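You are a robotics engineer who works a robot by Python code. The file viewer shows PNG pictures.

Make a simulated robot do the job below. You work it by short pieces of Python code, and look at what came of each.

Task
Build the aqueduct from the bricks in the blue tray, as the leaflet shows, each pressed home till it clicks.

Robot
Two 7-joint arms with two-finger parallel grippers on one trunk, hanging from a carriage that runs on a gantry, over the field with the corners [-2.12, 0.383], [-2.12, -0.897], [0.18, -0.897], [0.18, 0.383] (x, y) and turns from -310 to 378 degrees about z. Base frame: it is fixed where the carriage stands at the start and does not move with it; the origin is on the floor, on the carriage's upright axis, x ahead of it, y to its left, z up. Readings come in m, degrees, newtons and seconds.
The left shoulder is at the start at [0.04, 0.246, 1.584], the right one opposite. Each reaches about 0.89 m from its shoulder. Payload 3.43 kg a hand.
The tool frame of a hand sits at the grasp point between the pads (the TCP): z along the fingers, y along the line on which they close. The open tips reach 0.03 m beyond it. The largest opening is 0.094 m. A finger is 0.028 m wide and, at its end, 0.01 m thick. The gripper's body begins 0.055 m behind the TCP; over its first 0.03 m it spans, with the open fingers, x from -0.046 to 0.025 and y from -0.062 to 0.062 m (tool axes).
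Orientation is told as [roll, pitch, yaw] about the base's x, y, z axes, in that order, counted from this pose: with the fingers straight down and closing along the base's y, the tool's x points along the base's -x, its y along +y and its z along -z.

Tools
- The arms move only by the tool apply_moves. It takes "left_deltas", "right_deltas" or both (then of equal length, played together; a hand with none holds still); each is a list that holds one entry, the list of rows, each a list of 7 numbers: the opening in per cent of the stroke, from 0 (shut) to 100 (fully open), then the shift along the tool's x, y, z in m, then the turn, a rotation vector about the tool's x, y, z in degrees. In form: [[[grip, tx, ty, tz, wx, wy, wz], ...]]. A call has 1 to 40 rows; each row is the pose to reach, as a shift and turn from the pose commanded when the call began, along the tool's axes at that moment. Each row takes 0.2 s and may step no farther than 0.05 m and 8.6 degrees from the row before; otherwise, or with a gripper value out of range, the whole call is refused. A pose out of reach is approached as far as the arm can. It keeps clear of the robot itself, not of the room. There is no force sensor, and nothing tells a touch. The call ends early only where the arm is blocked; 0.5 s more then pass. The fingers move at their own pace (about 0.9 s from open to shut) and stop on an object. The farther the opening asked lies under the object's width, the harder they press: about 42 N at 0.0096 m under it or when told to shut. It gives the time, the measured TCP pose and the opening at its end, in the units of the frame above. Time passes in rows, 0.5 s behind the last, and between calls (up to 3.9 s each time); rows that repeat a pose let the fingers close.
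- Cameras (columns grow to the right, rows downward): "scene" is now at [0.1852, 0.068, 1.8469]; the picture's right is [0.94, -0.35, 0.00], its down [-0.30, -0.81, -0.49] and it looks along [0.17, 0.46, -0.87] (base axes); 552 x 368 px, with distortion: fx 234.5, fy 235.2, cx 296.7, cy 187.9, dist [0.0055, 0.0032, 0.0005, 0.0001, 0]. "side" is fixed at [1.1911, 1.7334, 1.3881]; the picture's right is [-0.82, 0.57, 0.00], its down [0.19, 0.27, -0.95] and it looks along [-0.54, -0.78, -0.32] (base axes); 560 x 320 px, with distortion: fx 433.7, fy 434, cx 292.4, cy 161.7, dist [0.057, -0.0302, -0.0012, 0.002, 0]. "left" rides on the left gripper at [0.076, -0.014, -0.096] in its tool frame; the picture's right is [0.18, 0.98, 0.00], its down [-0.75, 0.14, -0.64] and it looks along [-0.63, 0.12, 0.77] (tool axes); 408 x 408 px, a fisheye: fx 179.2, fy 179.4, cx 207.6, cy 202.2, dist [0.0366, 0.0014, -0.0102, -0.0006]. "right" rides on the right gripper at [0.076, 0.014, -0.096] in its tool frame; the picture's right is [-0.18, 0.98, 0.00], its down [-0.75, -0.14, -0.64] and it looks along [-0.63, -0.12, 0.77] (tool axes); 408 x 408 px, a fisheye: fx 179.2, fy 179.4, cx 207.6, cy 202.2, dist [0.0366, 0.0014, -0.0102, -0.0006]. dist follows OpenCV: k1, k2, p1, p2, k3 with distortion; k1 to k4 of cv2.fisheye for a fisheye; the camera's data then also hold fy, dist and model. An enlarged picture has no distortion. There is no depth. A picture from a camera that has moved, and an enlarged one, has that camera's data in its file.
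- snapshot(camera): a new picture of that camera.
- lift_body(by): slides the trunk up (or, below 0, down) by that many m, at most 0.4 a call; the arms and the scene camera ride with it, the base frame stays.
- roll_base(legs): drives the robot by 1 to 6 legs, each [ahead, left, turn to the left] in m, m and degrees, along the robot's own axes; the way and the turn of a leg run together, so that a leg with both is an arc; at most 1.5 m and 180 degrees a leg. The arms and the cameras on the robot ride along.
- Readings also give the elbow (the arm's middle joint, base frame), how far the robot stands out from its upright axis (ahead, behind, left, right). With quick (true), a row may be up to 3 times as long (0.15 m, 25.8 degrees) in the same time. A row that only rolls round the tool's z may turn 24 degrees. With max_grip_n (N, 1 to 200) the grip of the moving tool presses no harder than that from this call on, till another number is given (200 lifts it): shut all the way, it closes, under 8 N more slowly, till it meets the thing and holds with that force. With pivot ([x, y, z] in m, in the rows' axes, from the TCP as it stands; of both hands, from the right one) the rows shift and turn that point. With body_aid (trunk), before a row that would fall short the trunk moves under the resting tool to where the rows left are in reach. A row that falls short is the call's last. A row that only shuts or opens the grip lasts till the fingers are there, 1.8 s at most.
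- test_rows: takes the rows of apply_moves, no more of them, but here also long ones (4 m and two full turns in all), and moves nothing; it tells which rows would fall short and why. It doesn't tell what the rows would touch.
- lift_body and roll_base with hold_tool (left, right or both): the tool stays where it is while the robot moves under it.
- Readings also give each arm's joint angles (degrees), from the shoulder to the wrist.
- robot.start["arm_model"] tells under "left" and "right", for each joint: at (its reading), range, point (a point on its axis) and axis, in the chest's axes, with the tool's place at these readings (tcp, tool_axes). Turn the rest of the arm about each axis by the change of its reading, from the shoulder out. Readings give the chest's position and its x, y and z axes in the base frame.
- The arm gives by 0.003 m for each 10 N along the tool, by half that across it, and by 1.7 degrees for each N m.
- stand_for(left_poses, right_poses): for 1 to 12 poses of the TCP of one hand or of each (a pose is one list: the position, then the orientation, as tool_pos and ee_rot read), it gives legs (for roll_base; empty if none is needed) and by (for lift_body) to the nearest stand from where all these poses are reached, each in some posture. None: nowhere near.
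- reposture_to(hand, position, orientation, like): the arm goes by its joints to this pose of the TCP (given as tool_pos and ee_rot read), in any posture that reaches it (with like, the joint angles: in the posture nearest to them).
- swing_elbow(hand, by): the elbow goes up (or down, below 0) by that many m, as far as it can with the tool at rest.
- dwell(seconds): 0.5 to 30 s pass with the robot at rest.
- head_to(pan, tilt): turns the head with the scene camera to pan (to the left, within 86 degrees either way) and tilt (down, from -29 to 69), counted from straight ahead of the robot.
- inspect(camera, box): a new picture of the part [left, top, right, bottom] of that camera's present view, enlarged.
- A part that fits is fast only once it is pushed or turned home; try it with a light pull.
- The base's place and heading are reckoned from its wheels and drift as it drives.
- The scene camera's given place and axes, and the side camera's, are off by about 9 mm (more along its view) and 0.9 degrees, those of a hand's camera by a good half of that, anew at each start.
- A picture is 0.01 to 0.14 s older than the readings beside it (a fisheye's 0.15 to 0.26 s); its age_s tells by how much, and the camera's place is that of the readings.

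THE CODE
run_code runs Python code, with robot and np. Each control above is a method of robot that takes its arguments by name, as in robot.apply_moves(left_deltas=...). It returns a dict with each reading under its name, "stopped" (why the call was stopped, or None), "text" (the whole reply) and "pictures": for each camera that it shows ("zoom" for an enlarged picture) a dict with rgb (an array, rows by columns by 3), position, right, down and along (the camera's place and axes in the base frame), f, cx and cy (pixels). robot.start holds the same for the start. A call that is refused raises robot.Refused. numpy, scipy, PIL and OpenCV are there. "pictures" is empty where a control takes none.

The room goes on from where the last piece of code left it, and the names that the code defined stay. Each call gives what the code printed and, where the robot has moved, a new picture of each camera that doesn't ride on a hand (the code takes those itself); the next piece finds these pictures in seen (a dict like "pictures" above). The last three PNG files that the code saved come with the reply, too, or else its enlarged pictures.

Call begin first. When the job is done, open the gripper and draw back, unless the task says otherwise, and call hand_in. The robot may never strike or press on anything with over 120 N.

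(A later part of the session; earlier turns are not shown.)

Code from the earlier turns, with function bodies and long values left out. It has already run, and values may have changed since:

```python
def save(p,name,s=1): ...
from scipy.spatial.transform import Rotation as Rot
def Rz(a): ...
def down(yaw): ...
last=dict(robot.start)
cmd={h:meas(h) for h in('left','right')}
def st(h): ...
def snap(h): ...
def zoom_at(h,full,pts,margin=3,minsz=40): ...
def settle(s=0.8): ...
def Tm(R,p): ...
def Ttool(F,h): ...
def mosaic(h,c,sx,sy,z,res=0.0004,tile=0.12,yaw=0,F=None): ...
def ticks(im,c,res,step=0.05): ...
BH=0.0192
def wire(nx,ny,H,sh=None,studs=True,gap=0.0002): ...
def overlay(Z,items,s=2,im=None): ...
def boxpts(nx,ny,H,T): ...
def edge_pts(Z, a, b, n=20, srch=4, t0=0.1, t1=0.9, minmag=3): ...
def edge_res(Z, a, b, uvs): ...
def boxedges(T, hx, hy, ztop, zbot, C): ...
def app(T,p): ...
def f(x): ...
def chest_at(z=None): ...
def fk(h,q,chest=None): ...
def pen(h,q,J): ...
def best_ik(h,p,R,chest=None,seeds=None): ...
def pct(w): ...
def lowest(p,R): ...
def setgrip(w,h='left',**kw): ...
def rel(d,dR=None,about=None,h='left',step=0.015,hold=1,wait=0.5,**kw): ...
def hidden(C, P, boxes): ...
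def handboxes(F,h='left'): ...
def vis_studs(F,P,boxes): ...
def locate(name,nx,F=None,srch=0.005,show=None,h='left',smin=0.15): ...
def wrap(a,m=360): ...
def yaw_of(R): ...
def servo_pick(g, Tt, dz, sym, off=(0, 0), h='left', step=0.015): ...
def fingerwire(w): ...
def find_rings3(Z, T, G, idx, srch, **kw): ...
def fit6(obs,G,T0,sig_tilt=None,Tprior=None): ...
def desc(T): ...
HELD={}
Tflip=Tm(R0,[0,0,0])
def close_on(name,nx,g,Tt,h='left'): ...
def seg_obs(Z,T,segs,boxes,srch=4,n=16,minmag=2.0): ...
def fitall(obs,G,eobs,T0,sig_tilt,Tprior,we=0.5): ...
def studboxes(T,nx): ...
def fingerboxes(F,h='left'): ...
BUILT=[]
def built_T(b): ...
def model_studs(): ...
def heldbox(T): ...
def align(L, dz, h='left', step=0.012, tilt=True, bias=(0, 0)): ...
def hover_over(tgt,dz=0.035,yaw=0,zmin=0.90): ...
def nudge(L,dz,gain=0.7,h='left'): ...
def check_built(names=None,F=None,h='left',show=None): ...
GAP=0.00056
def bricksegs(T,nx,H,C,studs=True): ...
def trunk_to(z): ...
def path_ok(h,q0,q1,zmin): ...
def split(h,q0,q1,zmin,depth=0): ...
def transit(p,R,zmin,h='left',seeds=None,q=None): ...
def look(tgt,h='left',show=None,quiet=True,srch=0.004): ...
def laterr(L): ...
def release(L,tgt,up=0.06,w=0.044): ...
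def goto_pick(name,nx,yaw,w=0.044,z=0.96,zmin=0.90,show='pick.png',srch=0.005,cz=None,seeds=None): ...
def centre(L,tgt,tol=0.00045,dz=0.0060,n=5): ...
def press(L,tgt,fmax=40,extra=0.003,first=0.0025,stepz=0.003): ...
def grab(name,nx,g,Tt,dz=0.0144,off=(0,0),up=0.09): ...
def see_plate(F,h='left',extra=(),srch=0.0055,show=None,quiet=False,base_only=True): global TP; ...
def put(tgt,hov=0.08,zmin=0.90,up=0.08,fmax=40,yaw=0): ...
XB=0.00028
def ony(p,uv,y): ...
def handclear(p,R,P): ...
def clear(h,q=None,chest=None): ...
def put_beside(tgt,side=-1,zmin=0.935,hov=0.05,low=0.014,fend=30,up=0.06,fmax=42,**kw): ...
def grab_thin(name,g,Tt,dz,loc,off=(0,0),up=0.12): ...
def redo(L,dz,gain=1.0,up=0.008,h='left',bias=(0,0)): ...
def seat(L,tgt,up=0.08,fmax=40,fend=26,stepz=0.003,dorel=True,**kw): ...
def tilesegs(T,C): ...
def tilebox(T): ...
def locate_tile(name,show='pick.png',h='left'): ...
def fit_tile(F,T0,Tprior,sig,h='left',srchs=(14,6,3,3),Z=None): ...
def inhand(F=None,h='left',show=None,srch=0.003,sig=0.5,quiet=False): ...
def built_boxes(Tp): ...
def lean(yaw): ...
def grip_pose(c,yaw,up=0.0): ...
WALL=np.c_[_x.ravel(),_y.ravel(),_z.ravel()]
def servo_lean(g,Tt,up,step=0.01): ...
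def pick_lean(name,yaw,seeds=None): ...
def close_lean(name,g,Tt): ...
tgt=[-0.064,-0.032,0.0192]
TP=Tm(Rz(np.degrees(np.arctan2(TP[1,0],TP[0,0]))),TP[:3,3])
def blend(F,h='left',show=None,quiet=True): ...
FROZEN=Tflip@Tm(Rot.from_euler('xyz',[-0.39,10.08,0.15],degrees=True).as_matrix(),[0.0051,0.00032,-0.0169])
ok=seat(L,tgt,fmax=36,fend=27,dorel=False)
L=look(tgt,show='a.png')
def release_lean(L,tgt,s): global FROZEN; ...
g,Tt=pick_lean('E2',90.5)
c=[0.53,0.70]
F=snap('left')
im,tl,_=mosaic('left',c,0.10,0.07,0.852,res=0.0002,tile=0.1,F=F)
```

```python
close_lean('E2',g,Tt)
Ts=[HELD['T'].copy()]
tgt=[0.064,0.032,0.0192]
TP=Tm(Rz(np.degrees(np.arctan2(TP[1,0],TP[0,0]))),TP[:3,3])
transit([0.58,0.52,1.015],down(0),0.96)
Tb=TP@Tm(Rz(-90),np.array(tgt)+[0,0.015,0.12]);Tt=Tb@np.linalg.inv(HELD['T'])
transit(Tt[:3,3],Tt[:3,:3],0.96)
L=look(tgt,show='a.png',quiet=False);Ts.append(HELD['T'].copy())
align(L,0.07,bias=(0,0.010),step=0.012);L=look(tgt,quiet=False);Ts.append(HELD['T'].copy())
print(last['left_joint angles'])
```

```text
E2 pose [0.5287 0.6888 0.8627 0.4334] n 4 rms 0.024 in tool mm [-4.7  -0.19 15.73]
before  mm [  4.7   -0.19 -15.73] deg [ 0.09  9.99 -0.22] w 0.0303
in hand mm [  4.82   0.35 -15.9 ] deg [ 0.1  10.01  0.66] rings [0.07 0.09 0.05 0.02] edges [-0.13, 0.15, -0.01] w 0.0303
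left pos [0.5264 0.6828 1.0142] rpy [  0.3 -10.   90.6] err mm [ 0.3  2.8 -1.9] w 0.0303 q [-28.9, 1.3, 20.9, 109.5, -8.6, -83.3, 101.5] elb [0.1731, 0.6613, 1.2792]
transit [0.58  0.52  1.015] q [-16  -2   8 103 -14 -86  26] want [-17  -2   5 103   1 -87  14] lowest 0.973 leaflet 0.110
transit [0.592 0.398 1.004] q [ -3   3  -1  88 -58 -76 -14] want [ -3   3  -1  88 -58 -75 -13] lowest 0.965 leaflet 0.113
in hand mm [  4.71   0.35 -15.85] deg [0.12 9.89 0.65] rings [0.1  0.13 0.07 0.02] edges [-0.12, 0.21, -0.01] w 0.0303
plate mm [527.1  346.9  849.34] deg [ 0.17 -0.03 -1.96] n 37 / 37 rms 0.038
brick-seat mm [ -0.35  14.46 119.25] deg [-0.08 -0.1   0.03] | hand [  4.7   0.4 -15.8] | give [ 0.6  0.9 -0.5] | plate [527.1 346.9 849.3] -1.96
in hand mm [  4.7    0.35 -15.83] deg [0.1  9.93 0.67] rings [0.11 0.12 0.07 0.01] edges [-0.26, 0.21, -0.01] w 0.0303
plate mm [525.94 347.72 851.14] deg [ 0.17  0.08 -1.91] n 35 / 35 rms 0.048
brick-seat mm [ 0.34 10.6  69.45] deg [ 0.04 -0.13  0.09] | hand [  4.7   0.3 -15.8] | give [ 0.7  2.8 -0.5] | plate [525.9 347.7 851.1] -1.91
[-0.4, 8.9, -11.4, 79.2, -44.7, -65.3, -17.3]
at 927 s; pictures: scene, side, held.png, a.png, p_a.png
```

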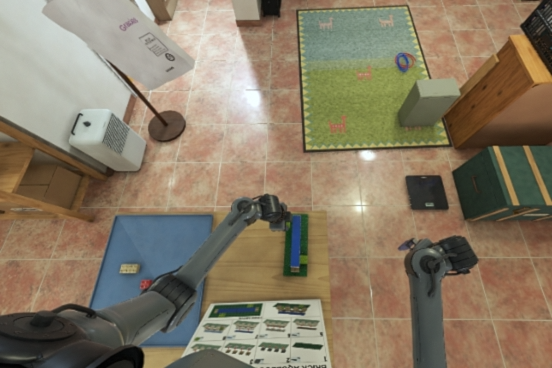

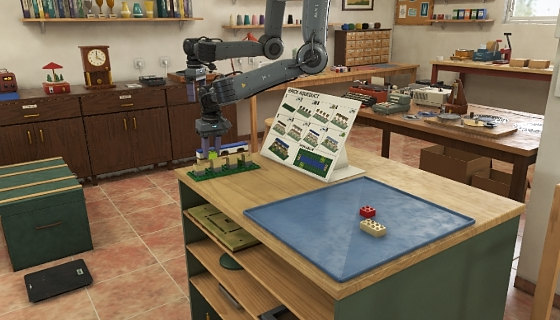

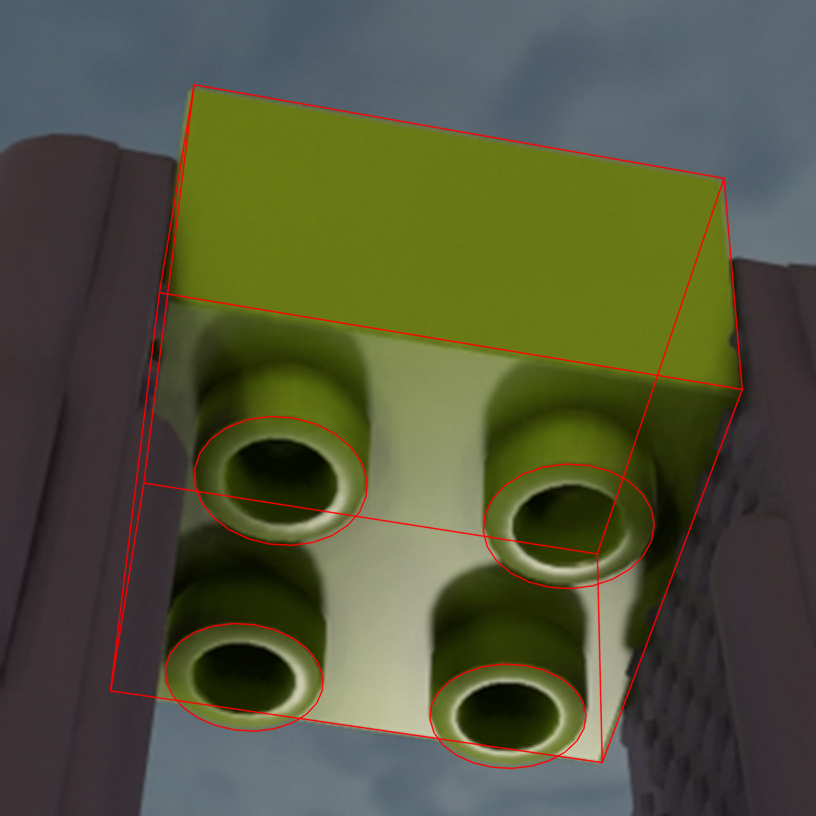

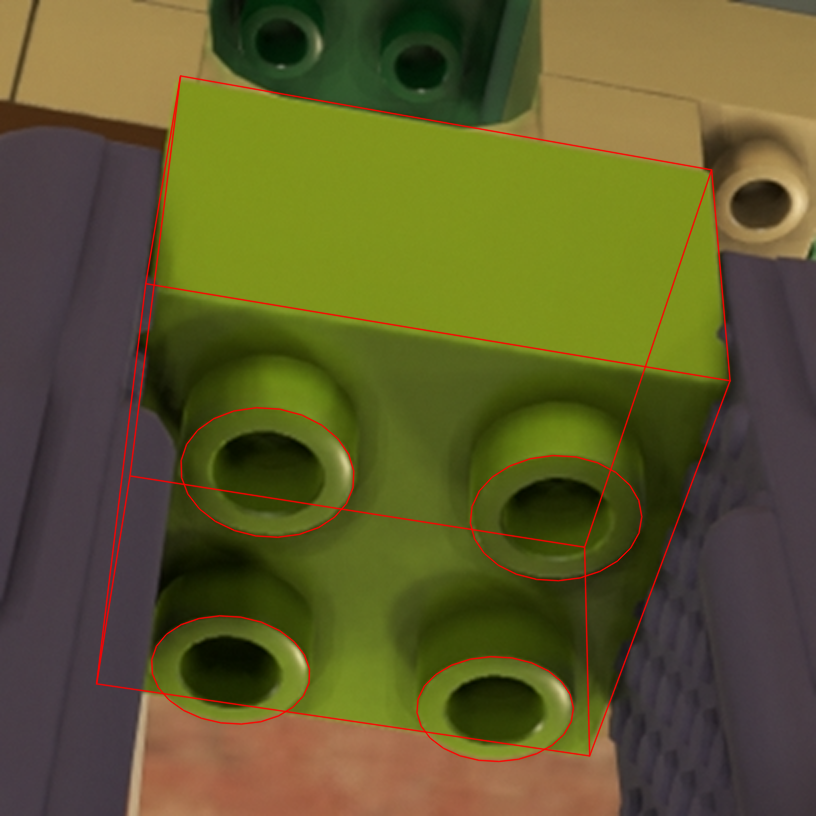

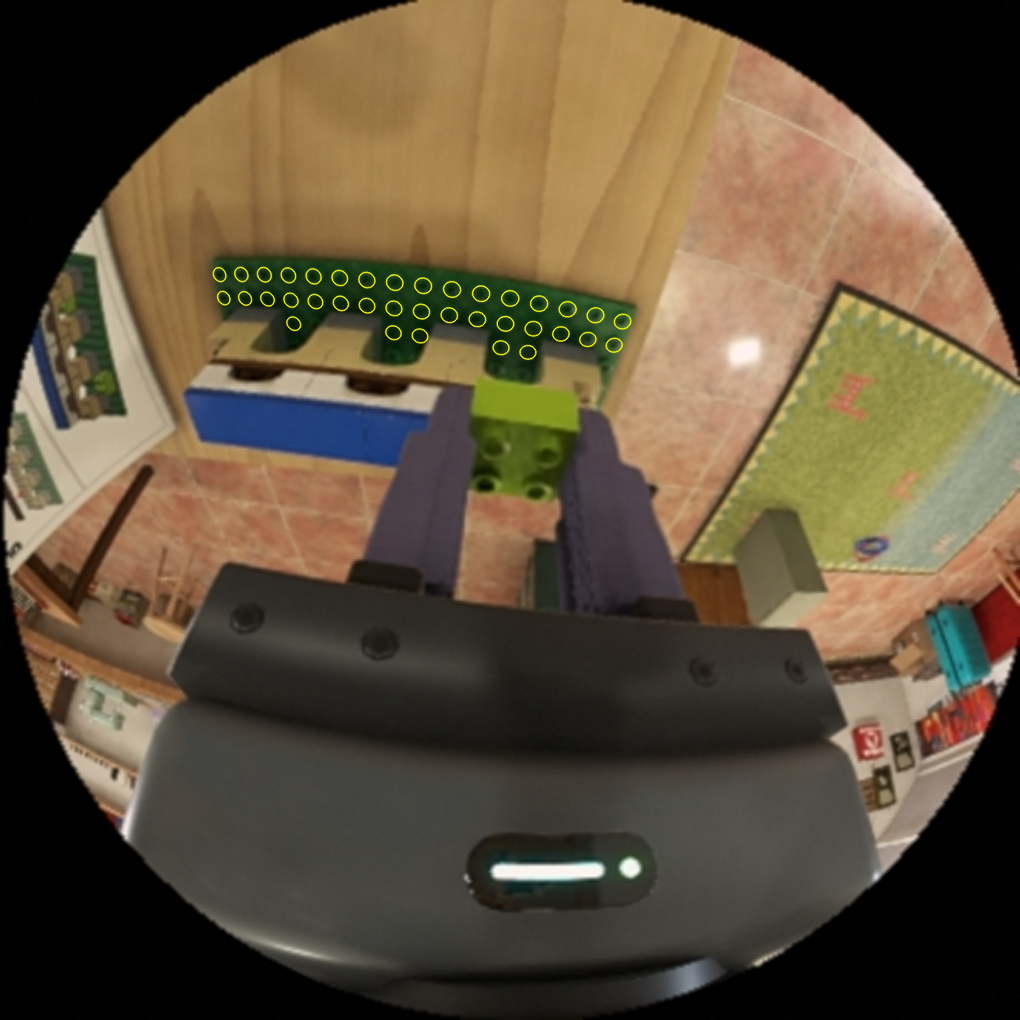

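```python
FROZEN=Tflip@Tm(Rot.from_euler('xyz',[0.1,9.95,0.6],degrees=True).as_matrix(),[0.00425,0.00032,-0.01545])
L=look(tgt)
for dz,b in((0.035,0.006),(0.016,0.003)):
    align(L,dz,bias=(0,b),step=0.012);L=look(tgt)
    print('   ',last['left_joint angles'],handclear(L['Tt'][:3,3],L['Tt'][:3,:3],app(TP,WALL)))
SIDE=[0,0.4,0]
ok=seat(L,tgt,fmax=32,fend=27,dorel=False);print(ok);SIDE=0
L=look(tgt,show='a.png');print(last['left_joint angles'],handclear(L['Tt'][:3,3],L['Tt'][:3,:3],app(TP,WALL)))
z=robot.inspect(camera='side',box=[178,130,271,183]);save(z['pictures']['zoom'],'z1.png',2)
```

```text
brick-seat mm [ 0.38 10.77 69.7 ] deg [ 0.07 -0.11  0.04] | hand [  4.2   0.3 -15.4] | give [ 0.7  2.8 -0.5] | plate [525.9 347.8 851.2] -1.92
brick-seat mm [ 0.25  4.62 35.04] deg [-0.1 -0.1  0. ] | hand [  4.2   0.3 -15.4] | give [ 1.5  0.2 -1. ] | plate [526.8 346.3 849.7] -1.93
    [2.3, 10.0, -17.1, 71.3, -37.4, -59.2, -20.4] {'body': 0.044, 'neck': 0.094, 'cam': 0.095, 'fing': 0.008, 'fing2': 0.01}
brick-seat mm [-1.45  3.78 16.07] deg [ 0.05 -0.09  0.05] | hand [  4.2   0.3 -15.4] | give [-0.4  0.6 -0.7] | plate [526.8 345.8 850.1] -1.97
    [3.6, 10.0, -19.4, 66.8, -34.2, -55.8, -22.1] {'body': 0.025, 'neck': 0.075, 'cam': 0.083, 'fing': 0.007, 'fing2': 0.01}
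brick-seat mm [-0.14  1.76  8.66] deg [-0.04  0.39  0.05] | hand [  4.2   0.3 -15.4] | give [0.3 1.3 0.1] | plate [526.5 345.  849.9] -1.95
brick-seat mm [-0.06  0.26  7.07] deg [ 0.01 -0.1   0.02] | hand [  4.2   0.3 -15.4] | give [-0.1  1.6  0.5] | plate [526.4 346.1 850.9] -2.04
brick-seat mm [ 0.19 -0.26  2.95] deg [ 0.07 -0.1  -0.03] | hand [  4.2   0.3 -15.4] | give [0.1 0.3 1.2] | plate [525.6 345.4 851. ] -1.92
brick-seat mm [ 0.24 -0.26  2.73] deg [ 0.1  -0.01 -0.09] | hand [  4.2   0.3 -15.4] | give [0.5 0.6 3.9] | plate [526.3 345.9 850.7] -1.77
brick-seat mm [ 0.34 -0.32 -0.18] deg [ 0.02  0.06 -0.1 ] | hand [  4.2   0.3 -15.4] | give [0.5 0.6 3.7] | plate [526.3 345.8 850.1] -1.91
brick-seat mm [ 0.3  -0.32 -0.33] deg [-0.22 -0.16 -0.11] | hand [  4.2   0.3 -15.4] | give [1.8 0.4 7.9] | plate [527.6 345.2 850.5] -1.93
home, pressed with about 26 N
True
brick-seat mm [ 0.25 -0.22 -0.28] deg [-0.2  -0.18 -0.09] | hand [  4.2   0.3 -15.4] | give [1.8 0.4 7.9] | plate [527.7 345.1 850.5] -1.94
[5.9, 9.5, -21.5, 61.4, -31.6, -52.3, -23.8] {'body': 0.008, 'neck': 0.058, 'cam': 0.072, 'fing': 0.003, 'fing2': 0.006}
at 941 s; pictures: scene, side, a.png, p_a.png, z1.png
```

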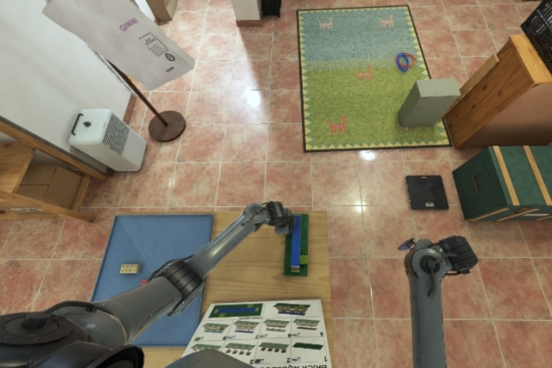

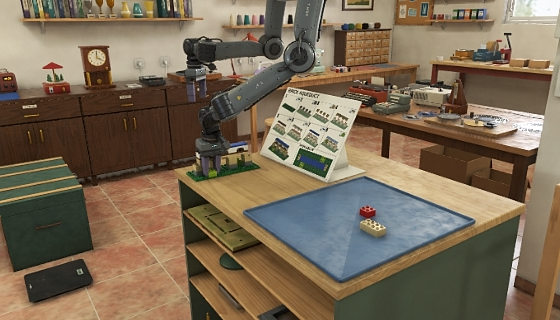

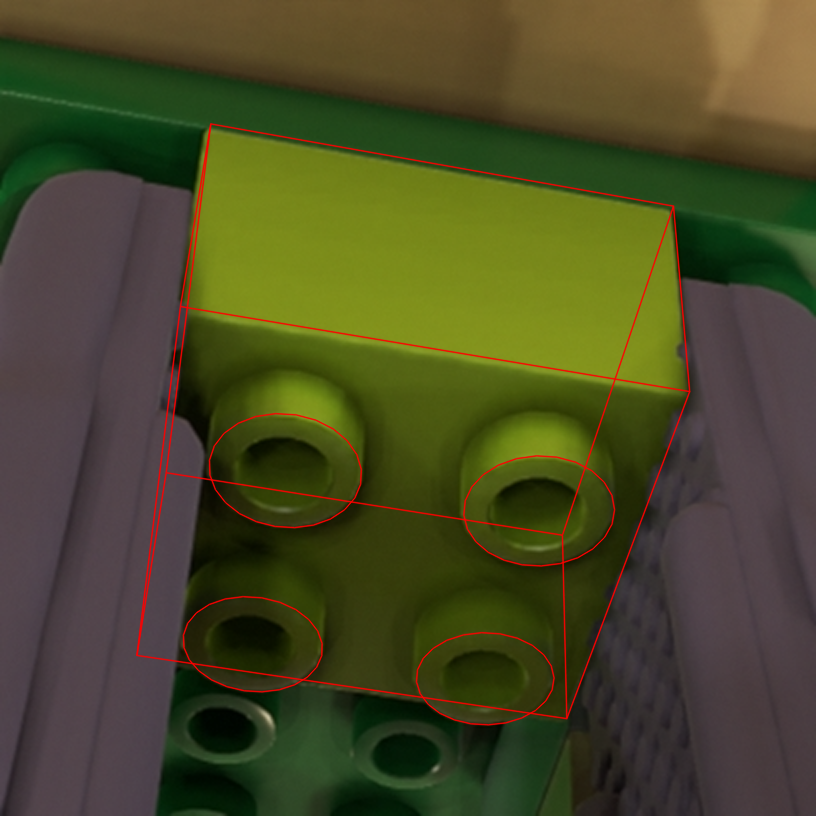

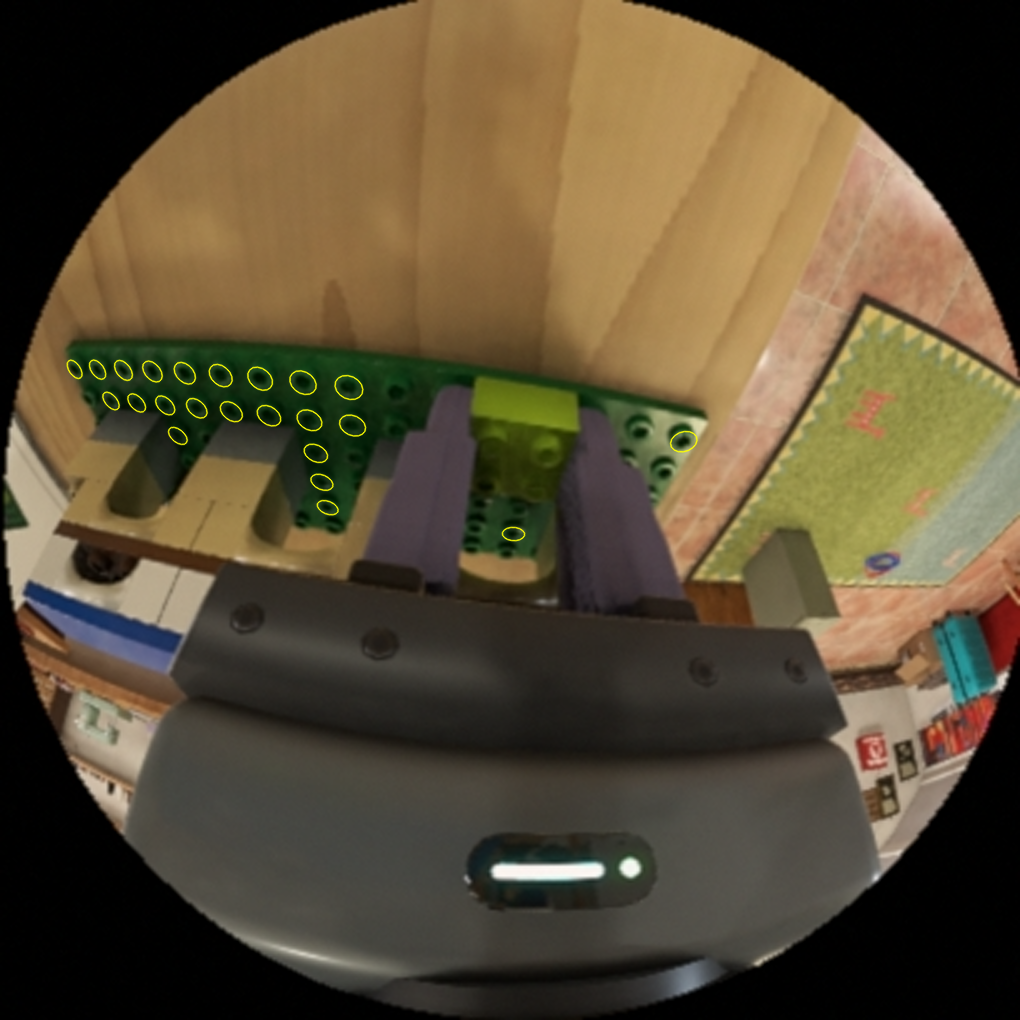

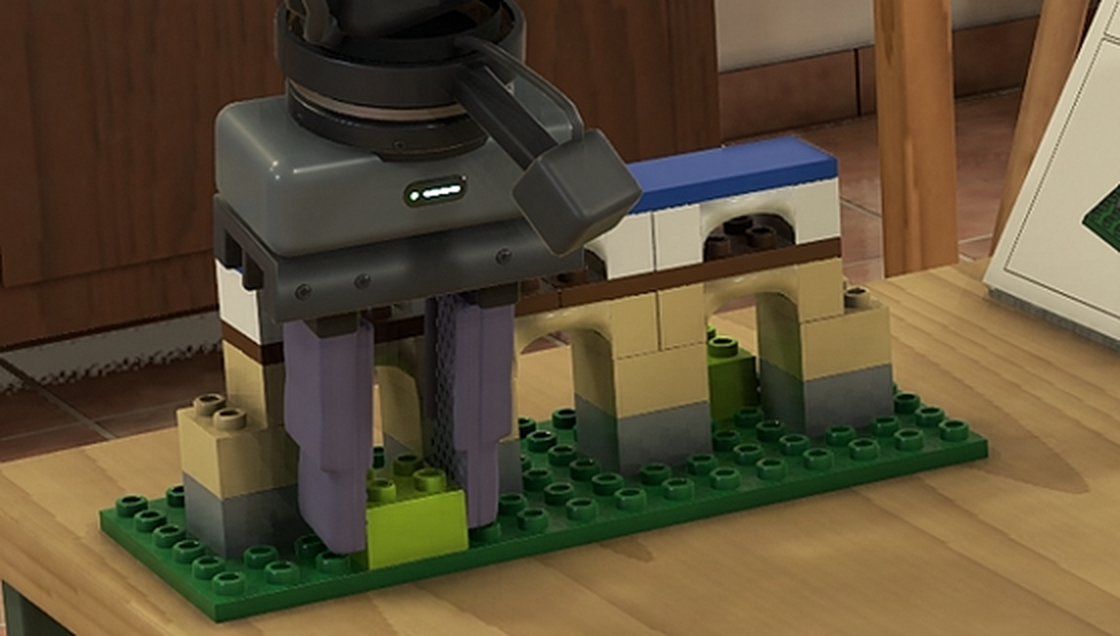

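```python
import inspect as _i
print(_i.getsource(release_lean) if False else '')
release_lean(L,tgt,+1)
print(st())
```

```text
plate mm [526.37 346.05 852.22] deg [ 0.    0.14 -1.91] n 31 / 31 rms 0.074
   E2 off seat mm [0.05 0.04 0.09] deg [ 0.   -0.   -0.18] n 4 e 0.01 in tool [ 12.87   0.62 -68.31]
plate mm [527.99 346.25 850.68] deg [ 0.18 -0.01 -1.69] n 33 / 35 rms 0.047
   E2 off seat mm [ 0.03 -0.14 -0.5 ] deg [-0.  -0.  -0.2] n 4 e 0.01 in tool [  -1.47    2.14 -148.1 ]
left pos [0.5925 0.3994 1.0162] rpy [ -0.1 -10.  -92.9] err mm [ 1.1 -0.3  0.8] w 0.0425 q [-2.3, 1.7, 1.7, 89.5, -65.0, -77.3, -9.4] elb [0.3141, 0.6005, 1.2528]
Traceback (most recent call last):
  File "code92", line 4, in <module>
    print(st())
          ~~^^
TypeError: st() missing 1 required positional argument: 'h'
at 949 s; pictures: scene, side, done.png, l.png
```

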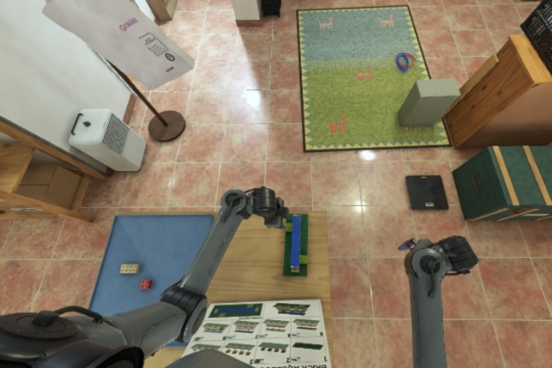

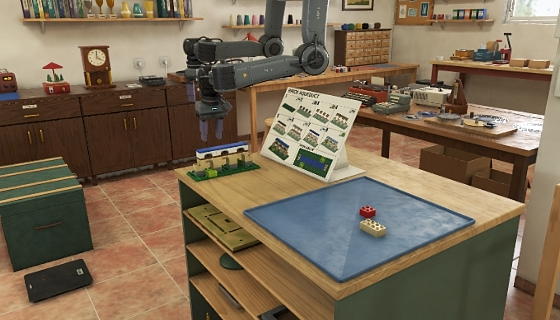

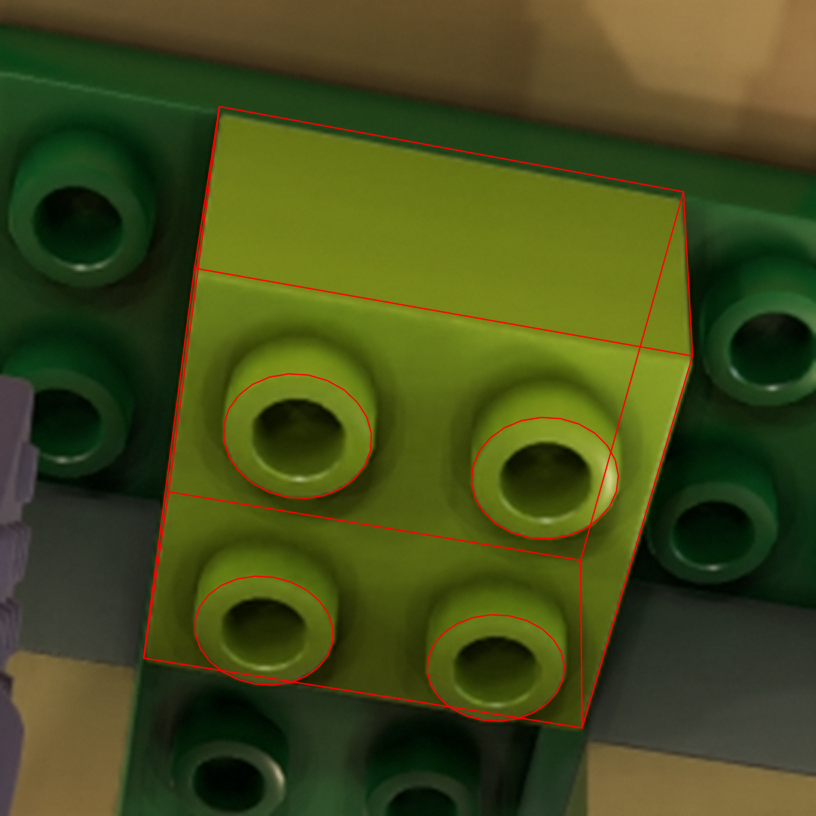

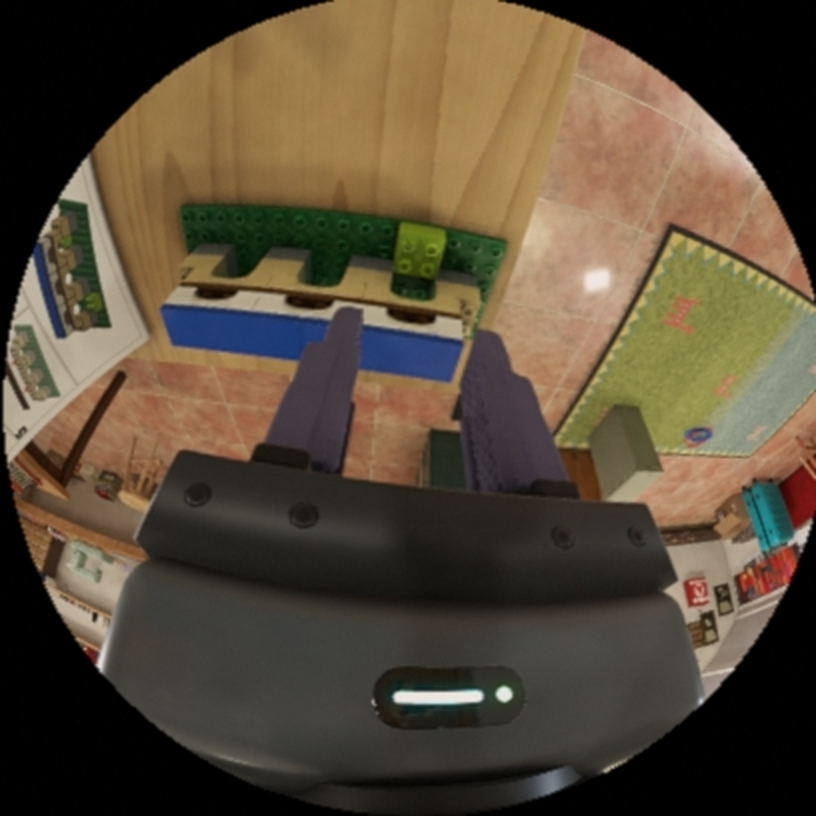

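```python
from PIL import Image
setgrip(0.094)
transit([0.58,0.55,1.06],down(0),0.99)
r=robot.inspect(camera='side',box=[178,130,271,183])
Image.fromarray(r['pictures']['zoom']['rgb']).resize((1120,640),Image.LANCZOS).save('f_side.png')
r=robot.inspect(camera='scene',box=[250,205,345,285])
Image.fromarray(r['pictures']['zoom']['rgb']).save('f_scene.png')
r=robot.inspect(camera='side',box=[255,80,370,185])
im=Image.fromarray(r['pictures']['zoom']['rgb']); im.resize((im.width*2,im.height*2),Image.LANCZOS).save('f_leaf.png')
print(r['text'][:1500])
```

```text
Traceback (most recent call last):
  File "code40", line 20, in transit
    segs=split(h,np.array(last[h+'_joint angles'],float),q,zmin)
  File "code40", line 15, in split
    return split(h,q0,qm,zmin,depth+1)+split(h,qm,q1,zmin,depth+1)
           ~~~~~^^^^^^^^^^^^^^^^^^^^^^
  File "code40", line 15, in split
    return split(h,q0,qm,zmin,depth+1)+split(h,qm,q1,zmin,depth+1)
           ~~~~~^^^^^^^^^^^^^^^^^^^^^^
  File "code40", line 9, in split
    if depth>=2: raise RuntimeError('unsafe transit lo %.3f cl %.3f'%(lo,cl))
                 ^^^^^^^^^^^^^^^^^^^^^^^^^^^^^^^^^^^^^^^^^^^^^^^^^^^^^^^^^^^^
RuntimeError: unsafe transit lo 0.977 cl 0.153
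at 950 s; pictures: scene, side
```

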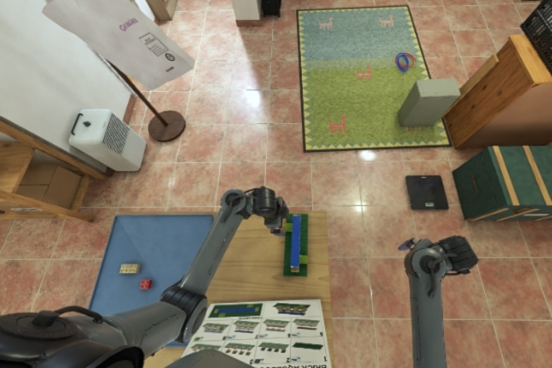

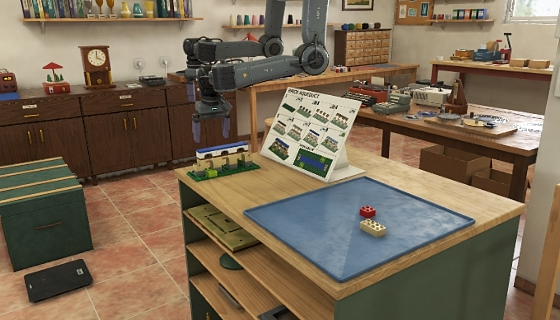

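```python
transit([0.58,0.55,1.06],down(0),0.96)
r=robot.inspect(camera='side',box=[178,130,271,183])
Image.fromarray(r['pictures']['zoom']['rgb']).resize((1120,640),Image.LANCZOS).save('f_side.png')
r=robot.inspect(camera='scene',box=[250,205,345,285])
Image.fromarray(r['pictures']['zoom']['rgb']).save('f_scene.png')
r=robot.inspect(camera='side',box=[255,80,370,185])
im=Image.fromarray(r['pictures']['zoom']['rgb']); im.resize((im.width*2,im.height*2),Image.LANCZOS).save('f_leaf.png')
st('left')
```

```text
transit [0.58 0.55 1.06] q [-18   1   2 111  27 -94  -8] want [-17   2   1 111  32 -94 -12] lowest 0.977 leaflet 0.115
left pos [0.5796 0.55   1.0601] rpy [0.  0.  0.1] err mm [0. 0. 0.] w 0.0937 q [-17.5, 1.2, 2.1, 111.0, 27.3, -94.0, -8.4] elb [0.2313, 0.6302, 1.253]
at 953 s; pictures: scene, side, f_side.png, f_scene.png, f_leaf.png
```

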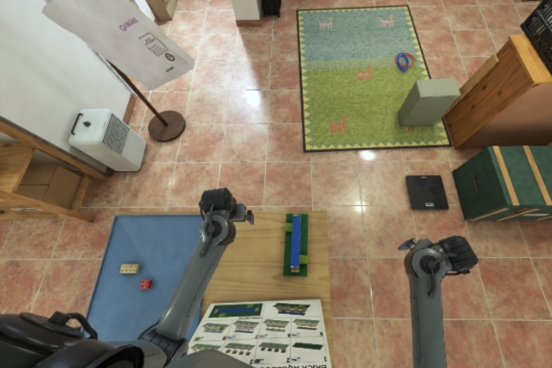

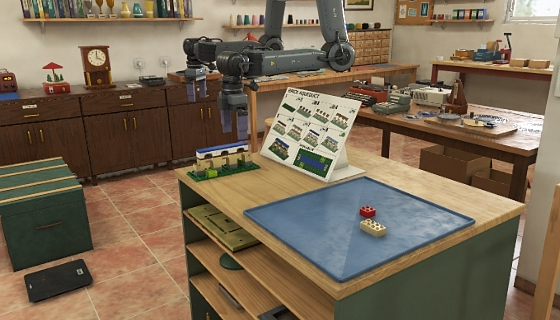

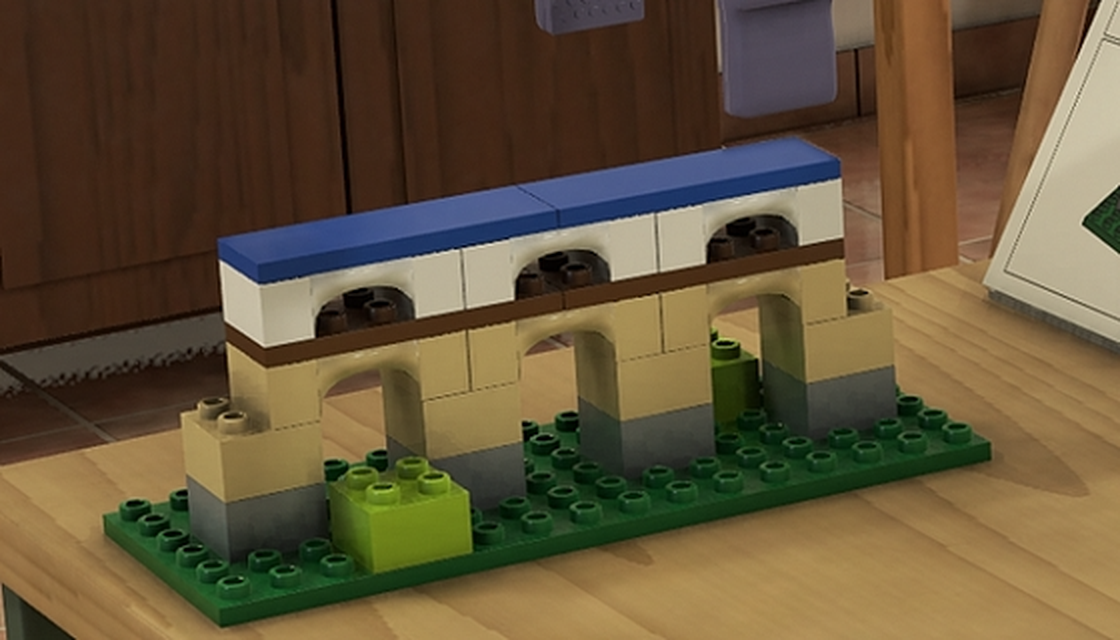

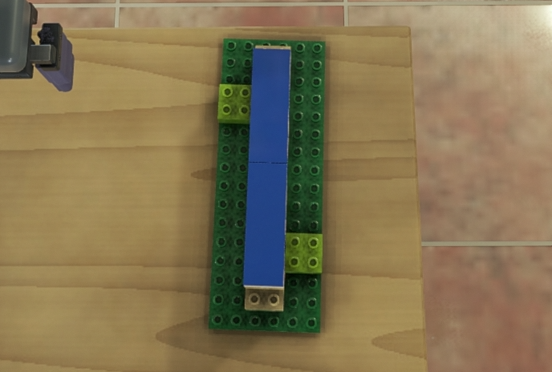

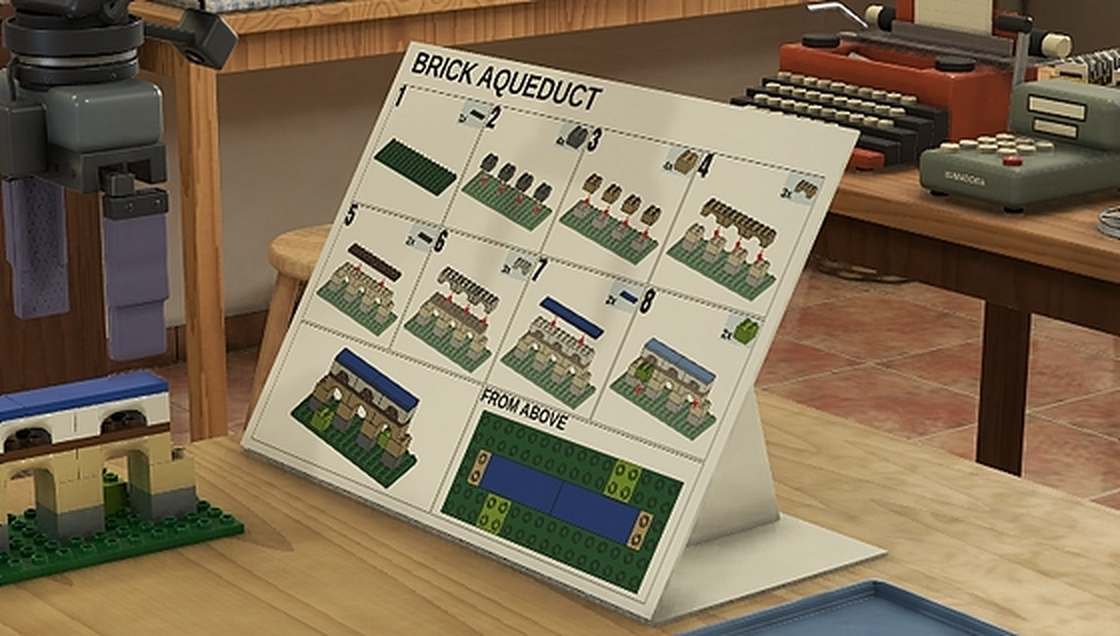

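Request:
hand_in()

```text
Handed in.
```

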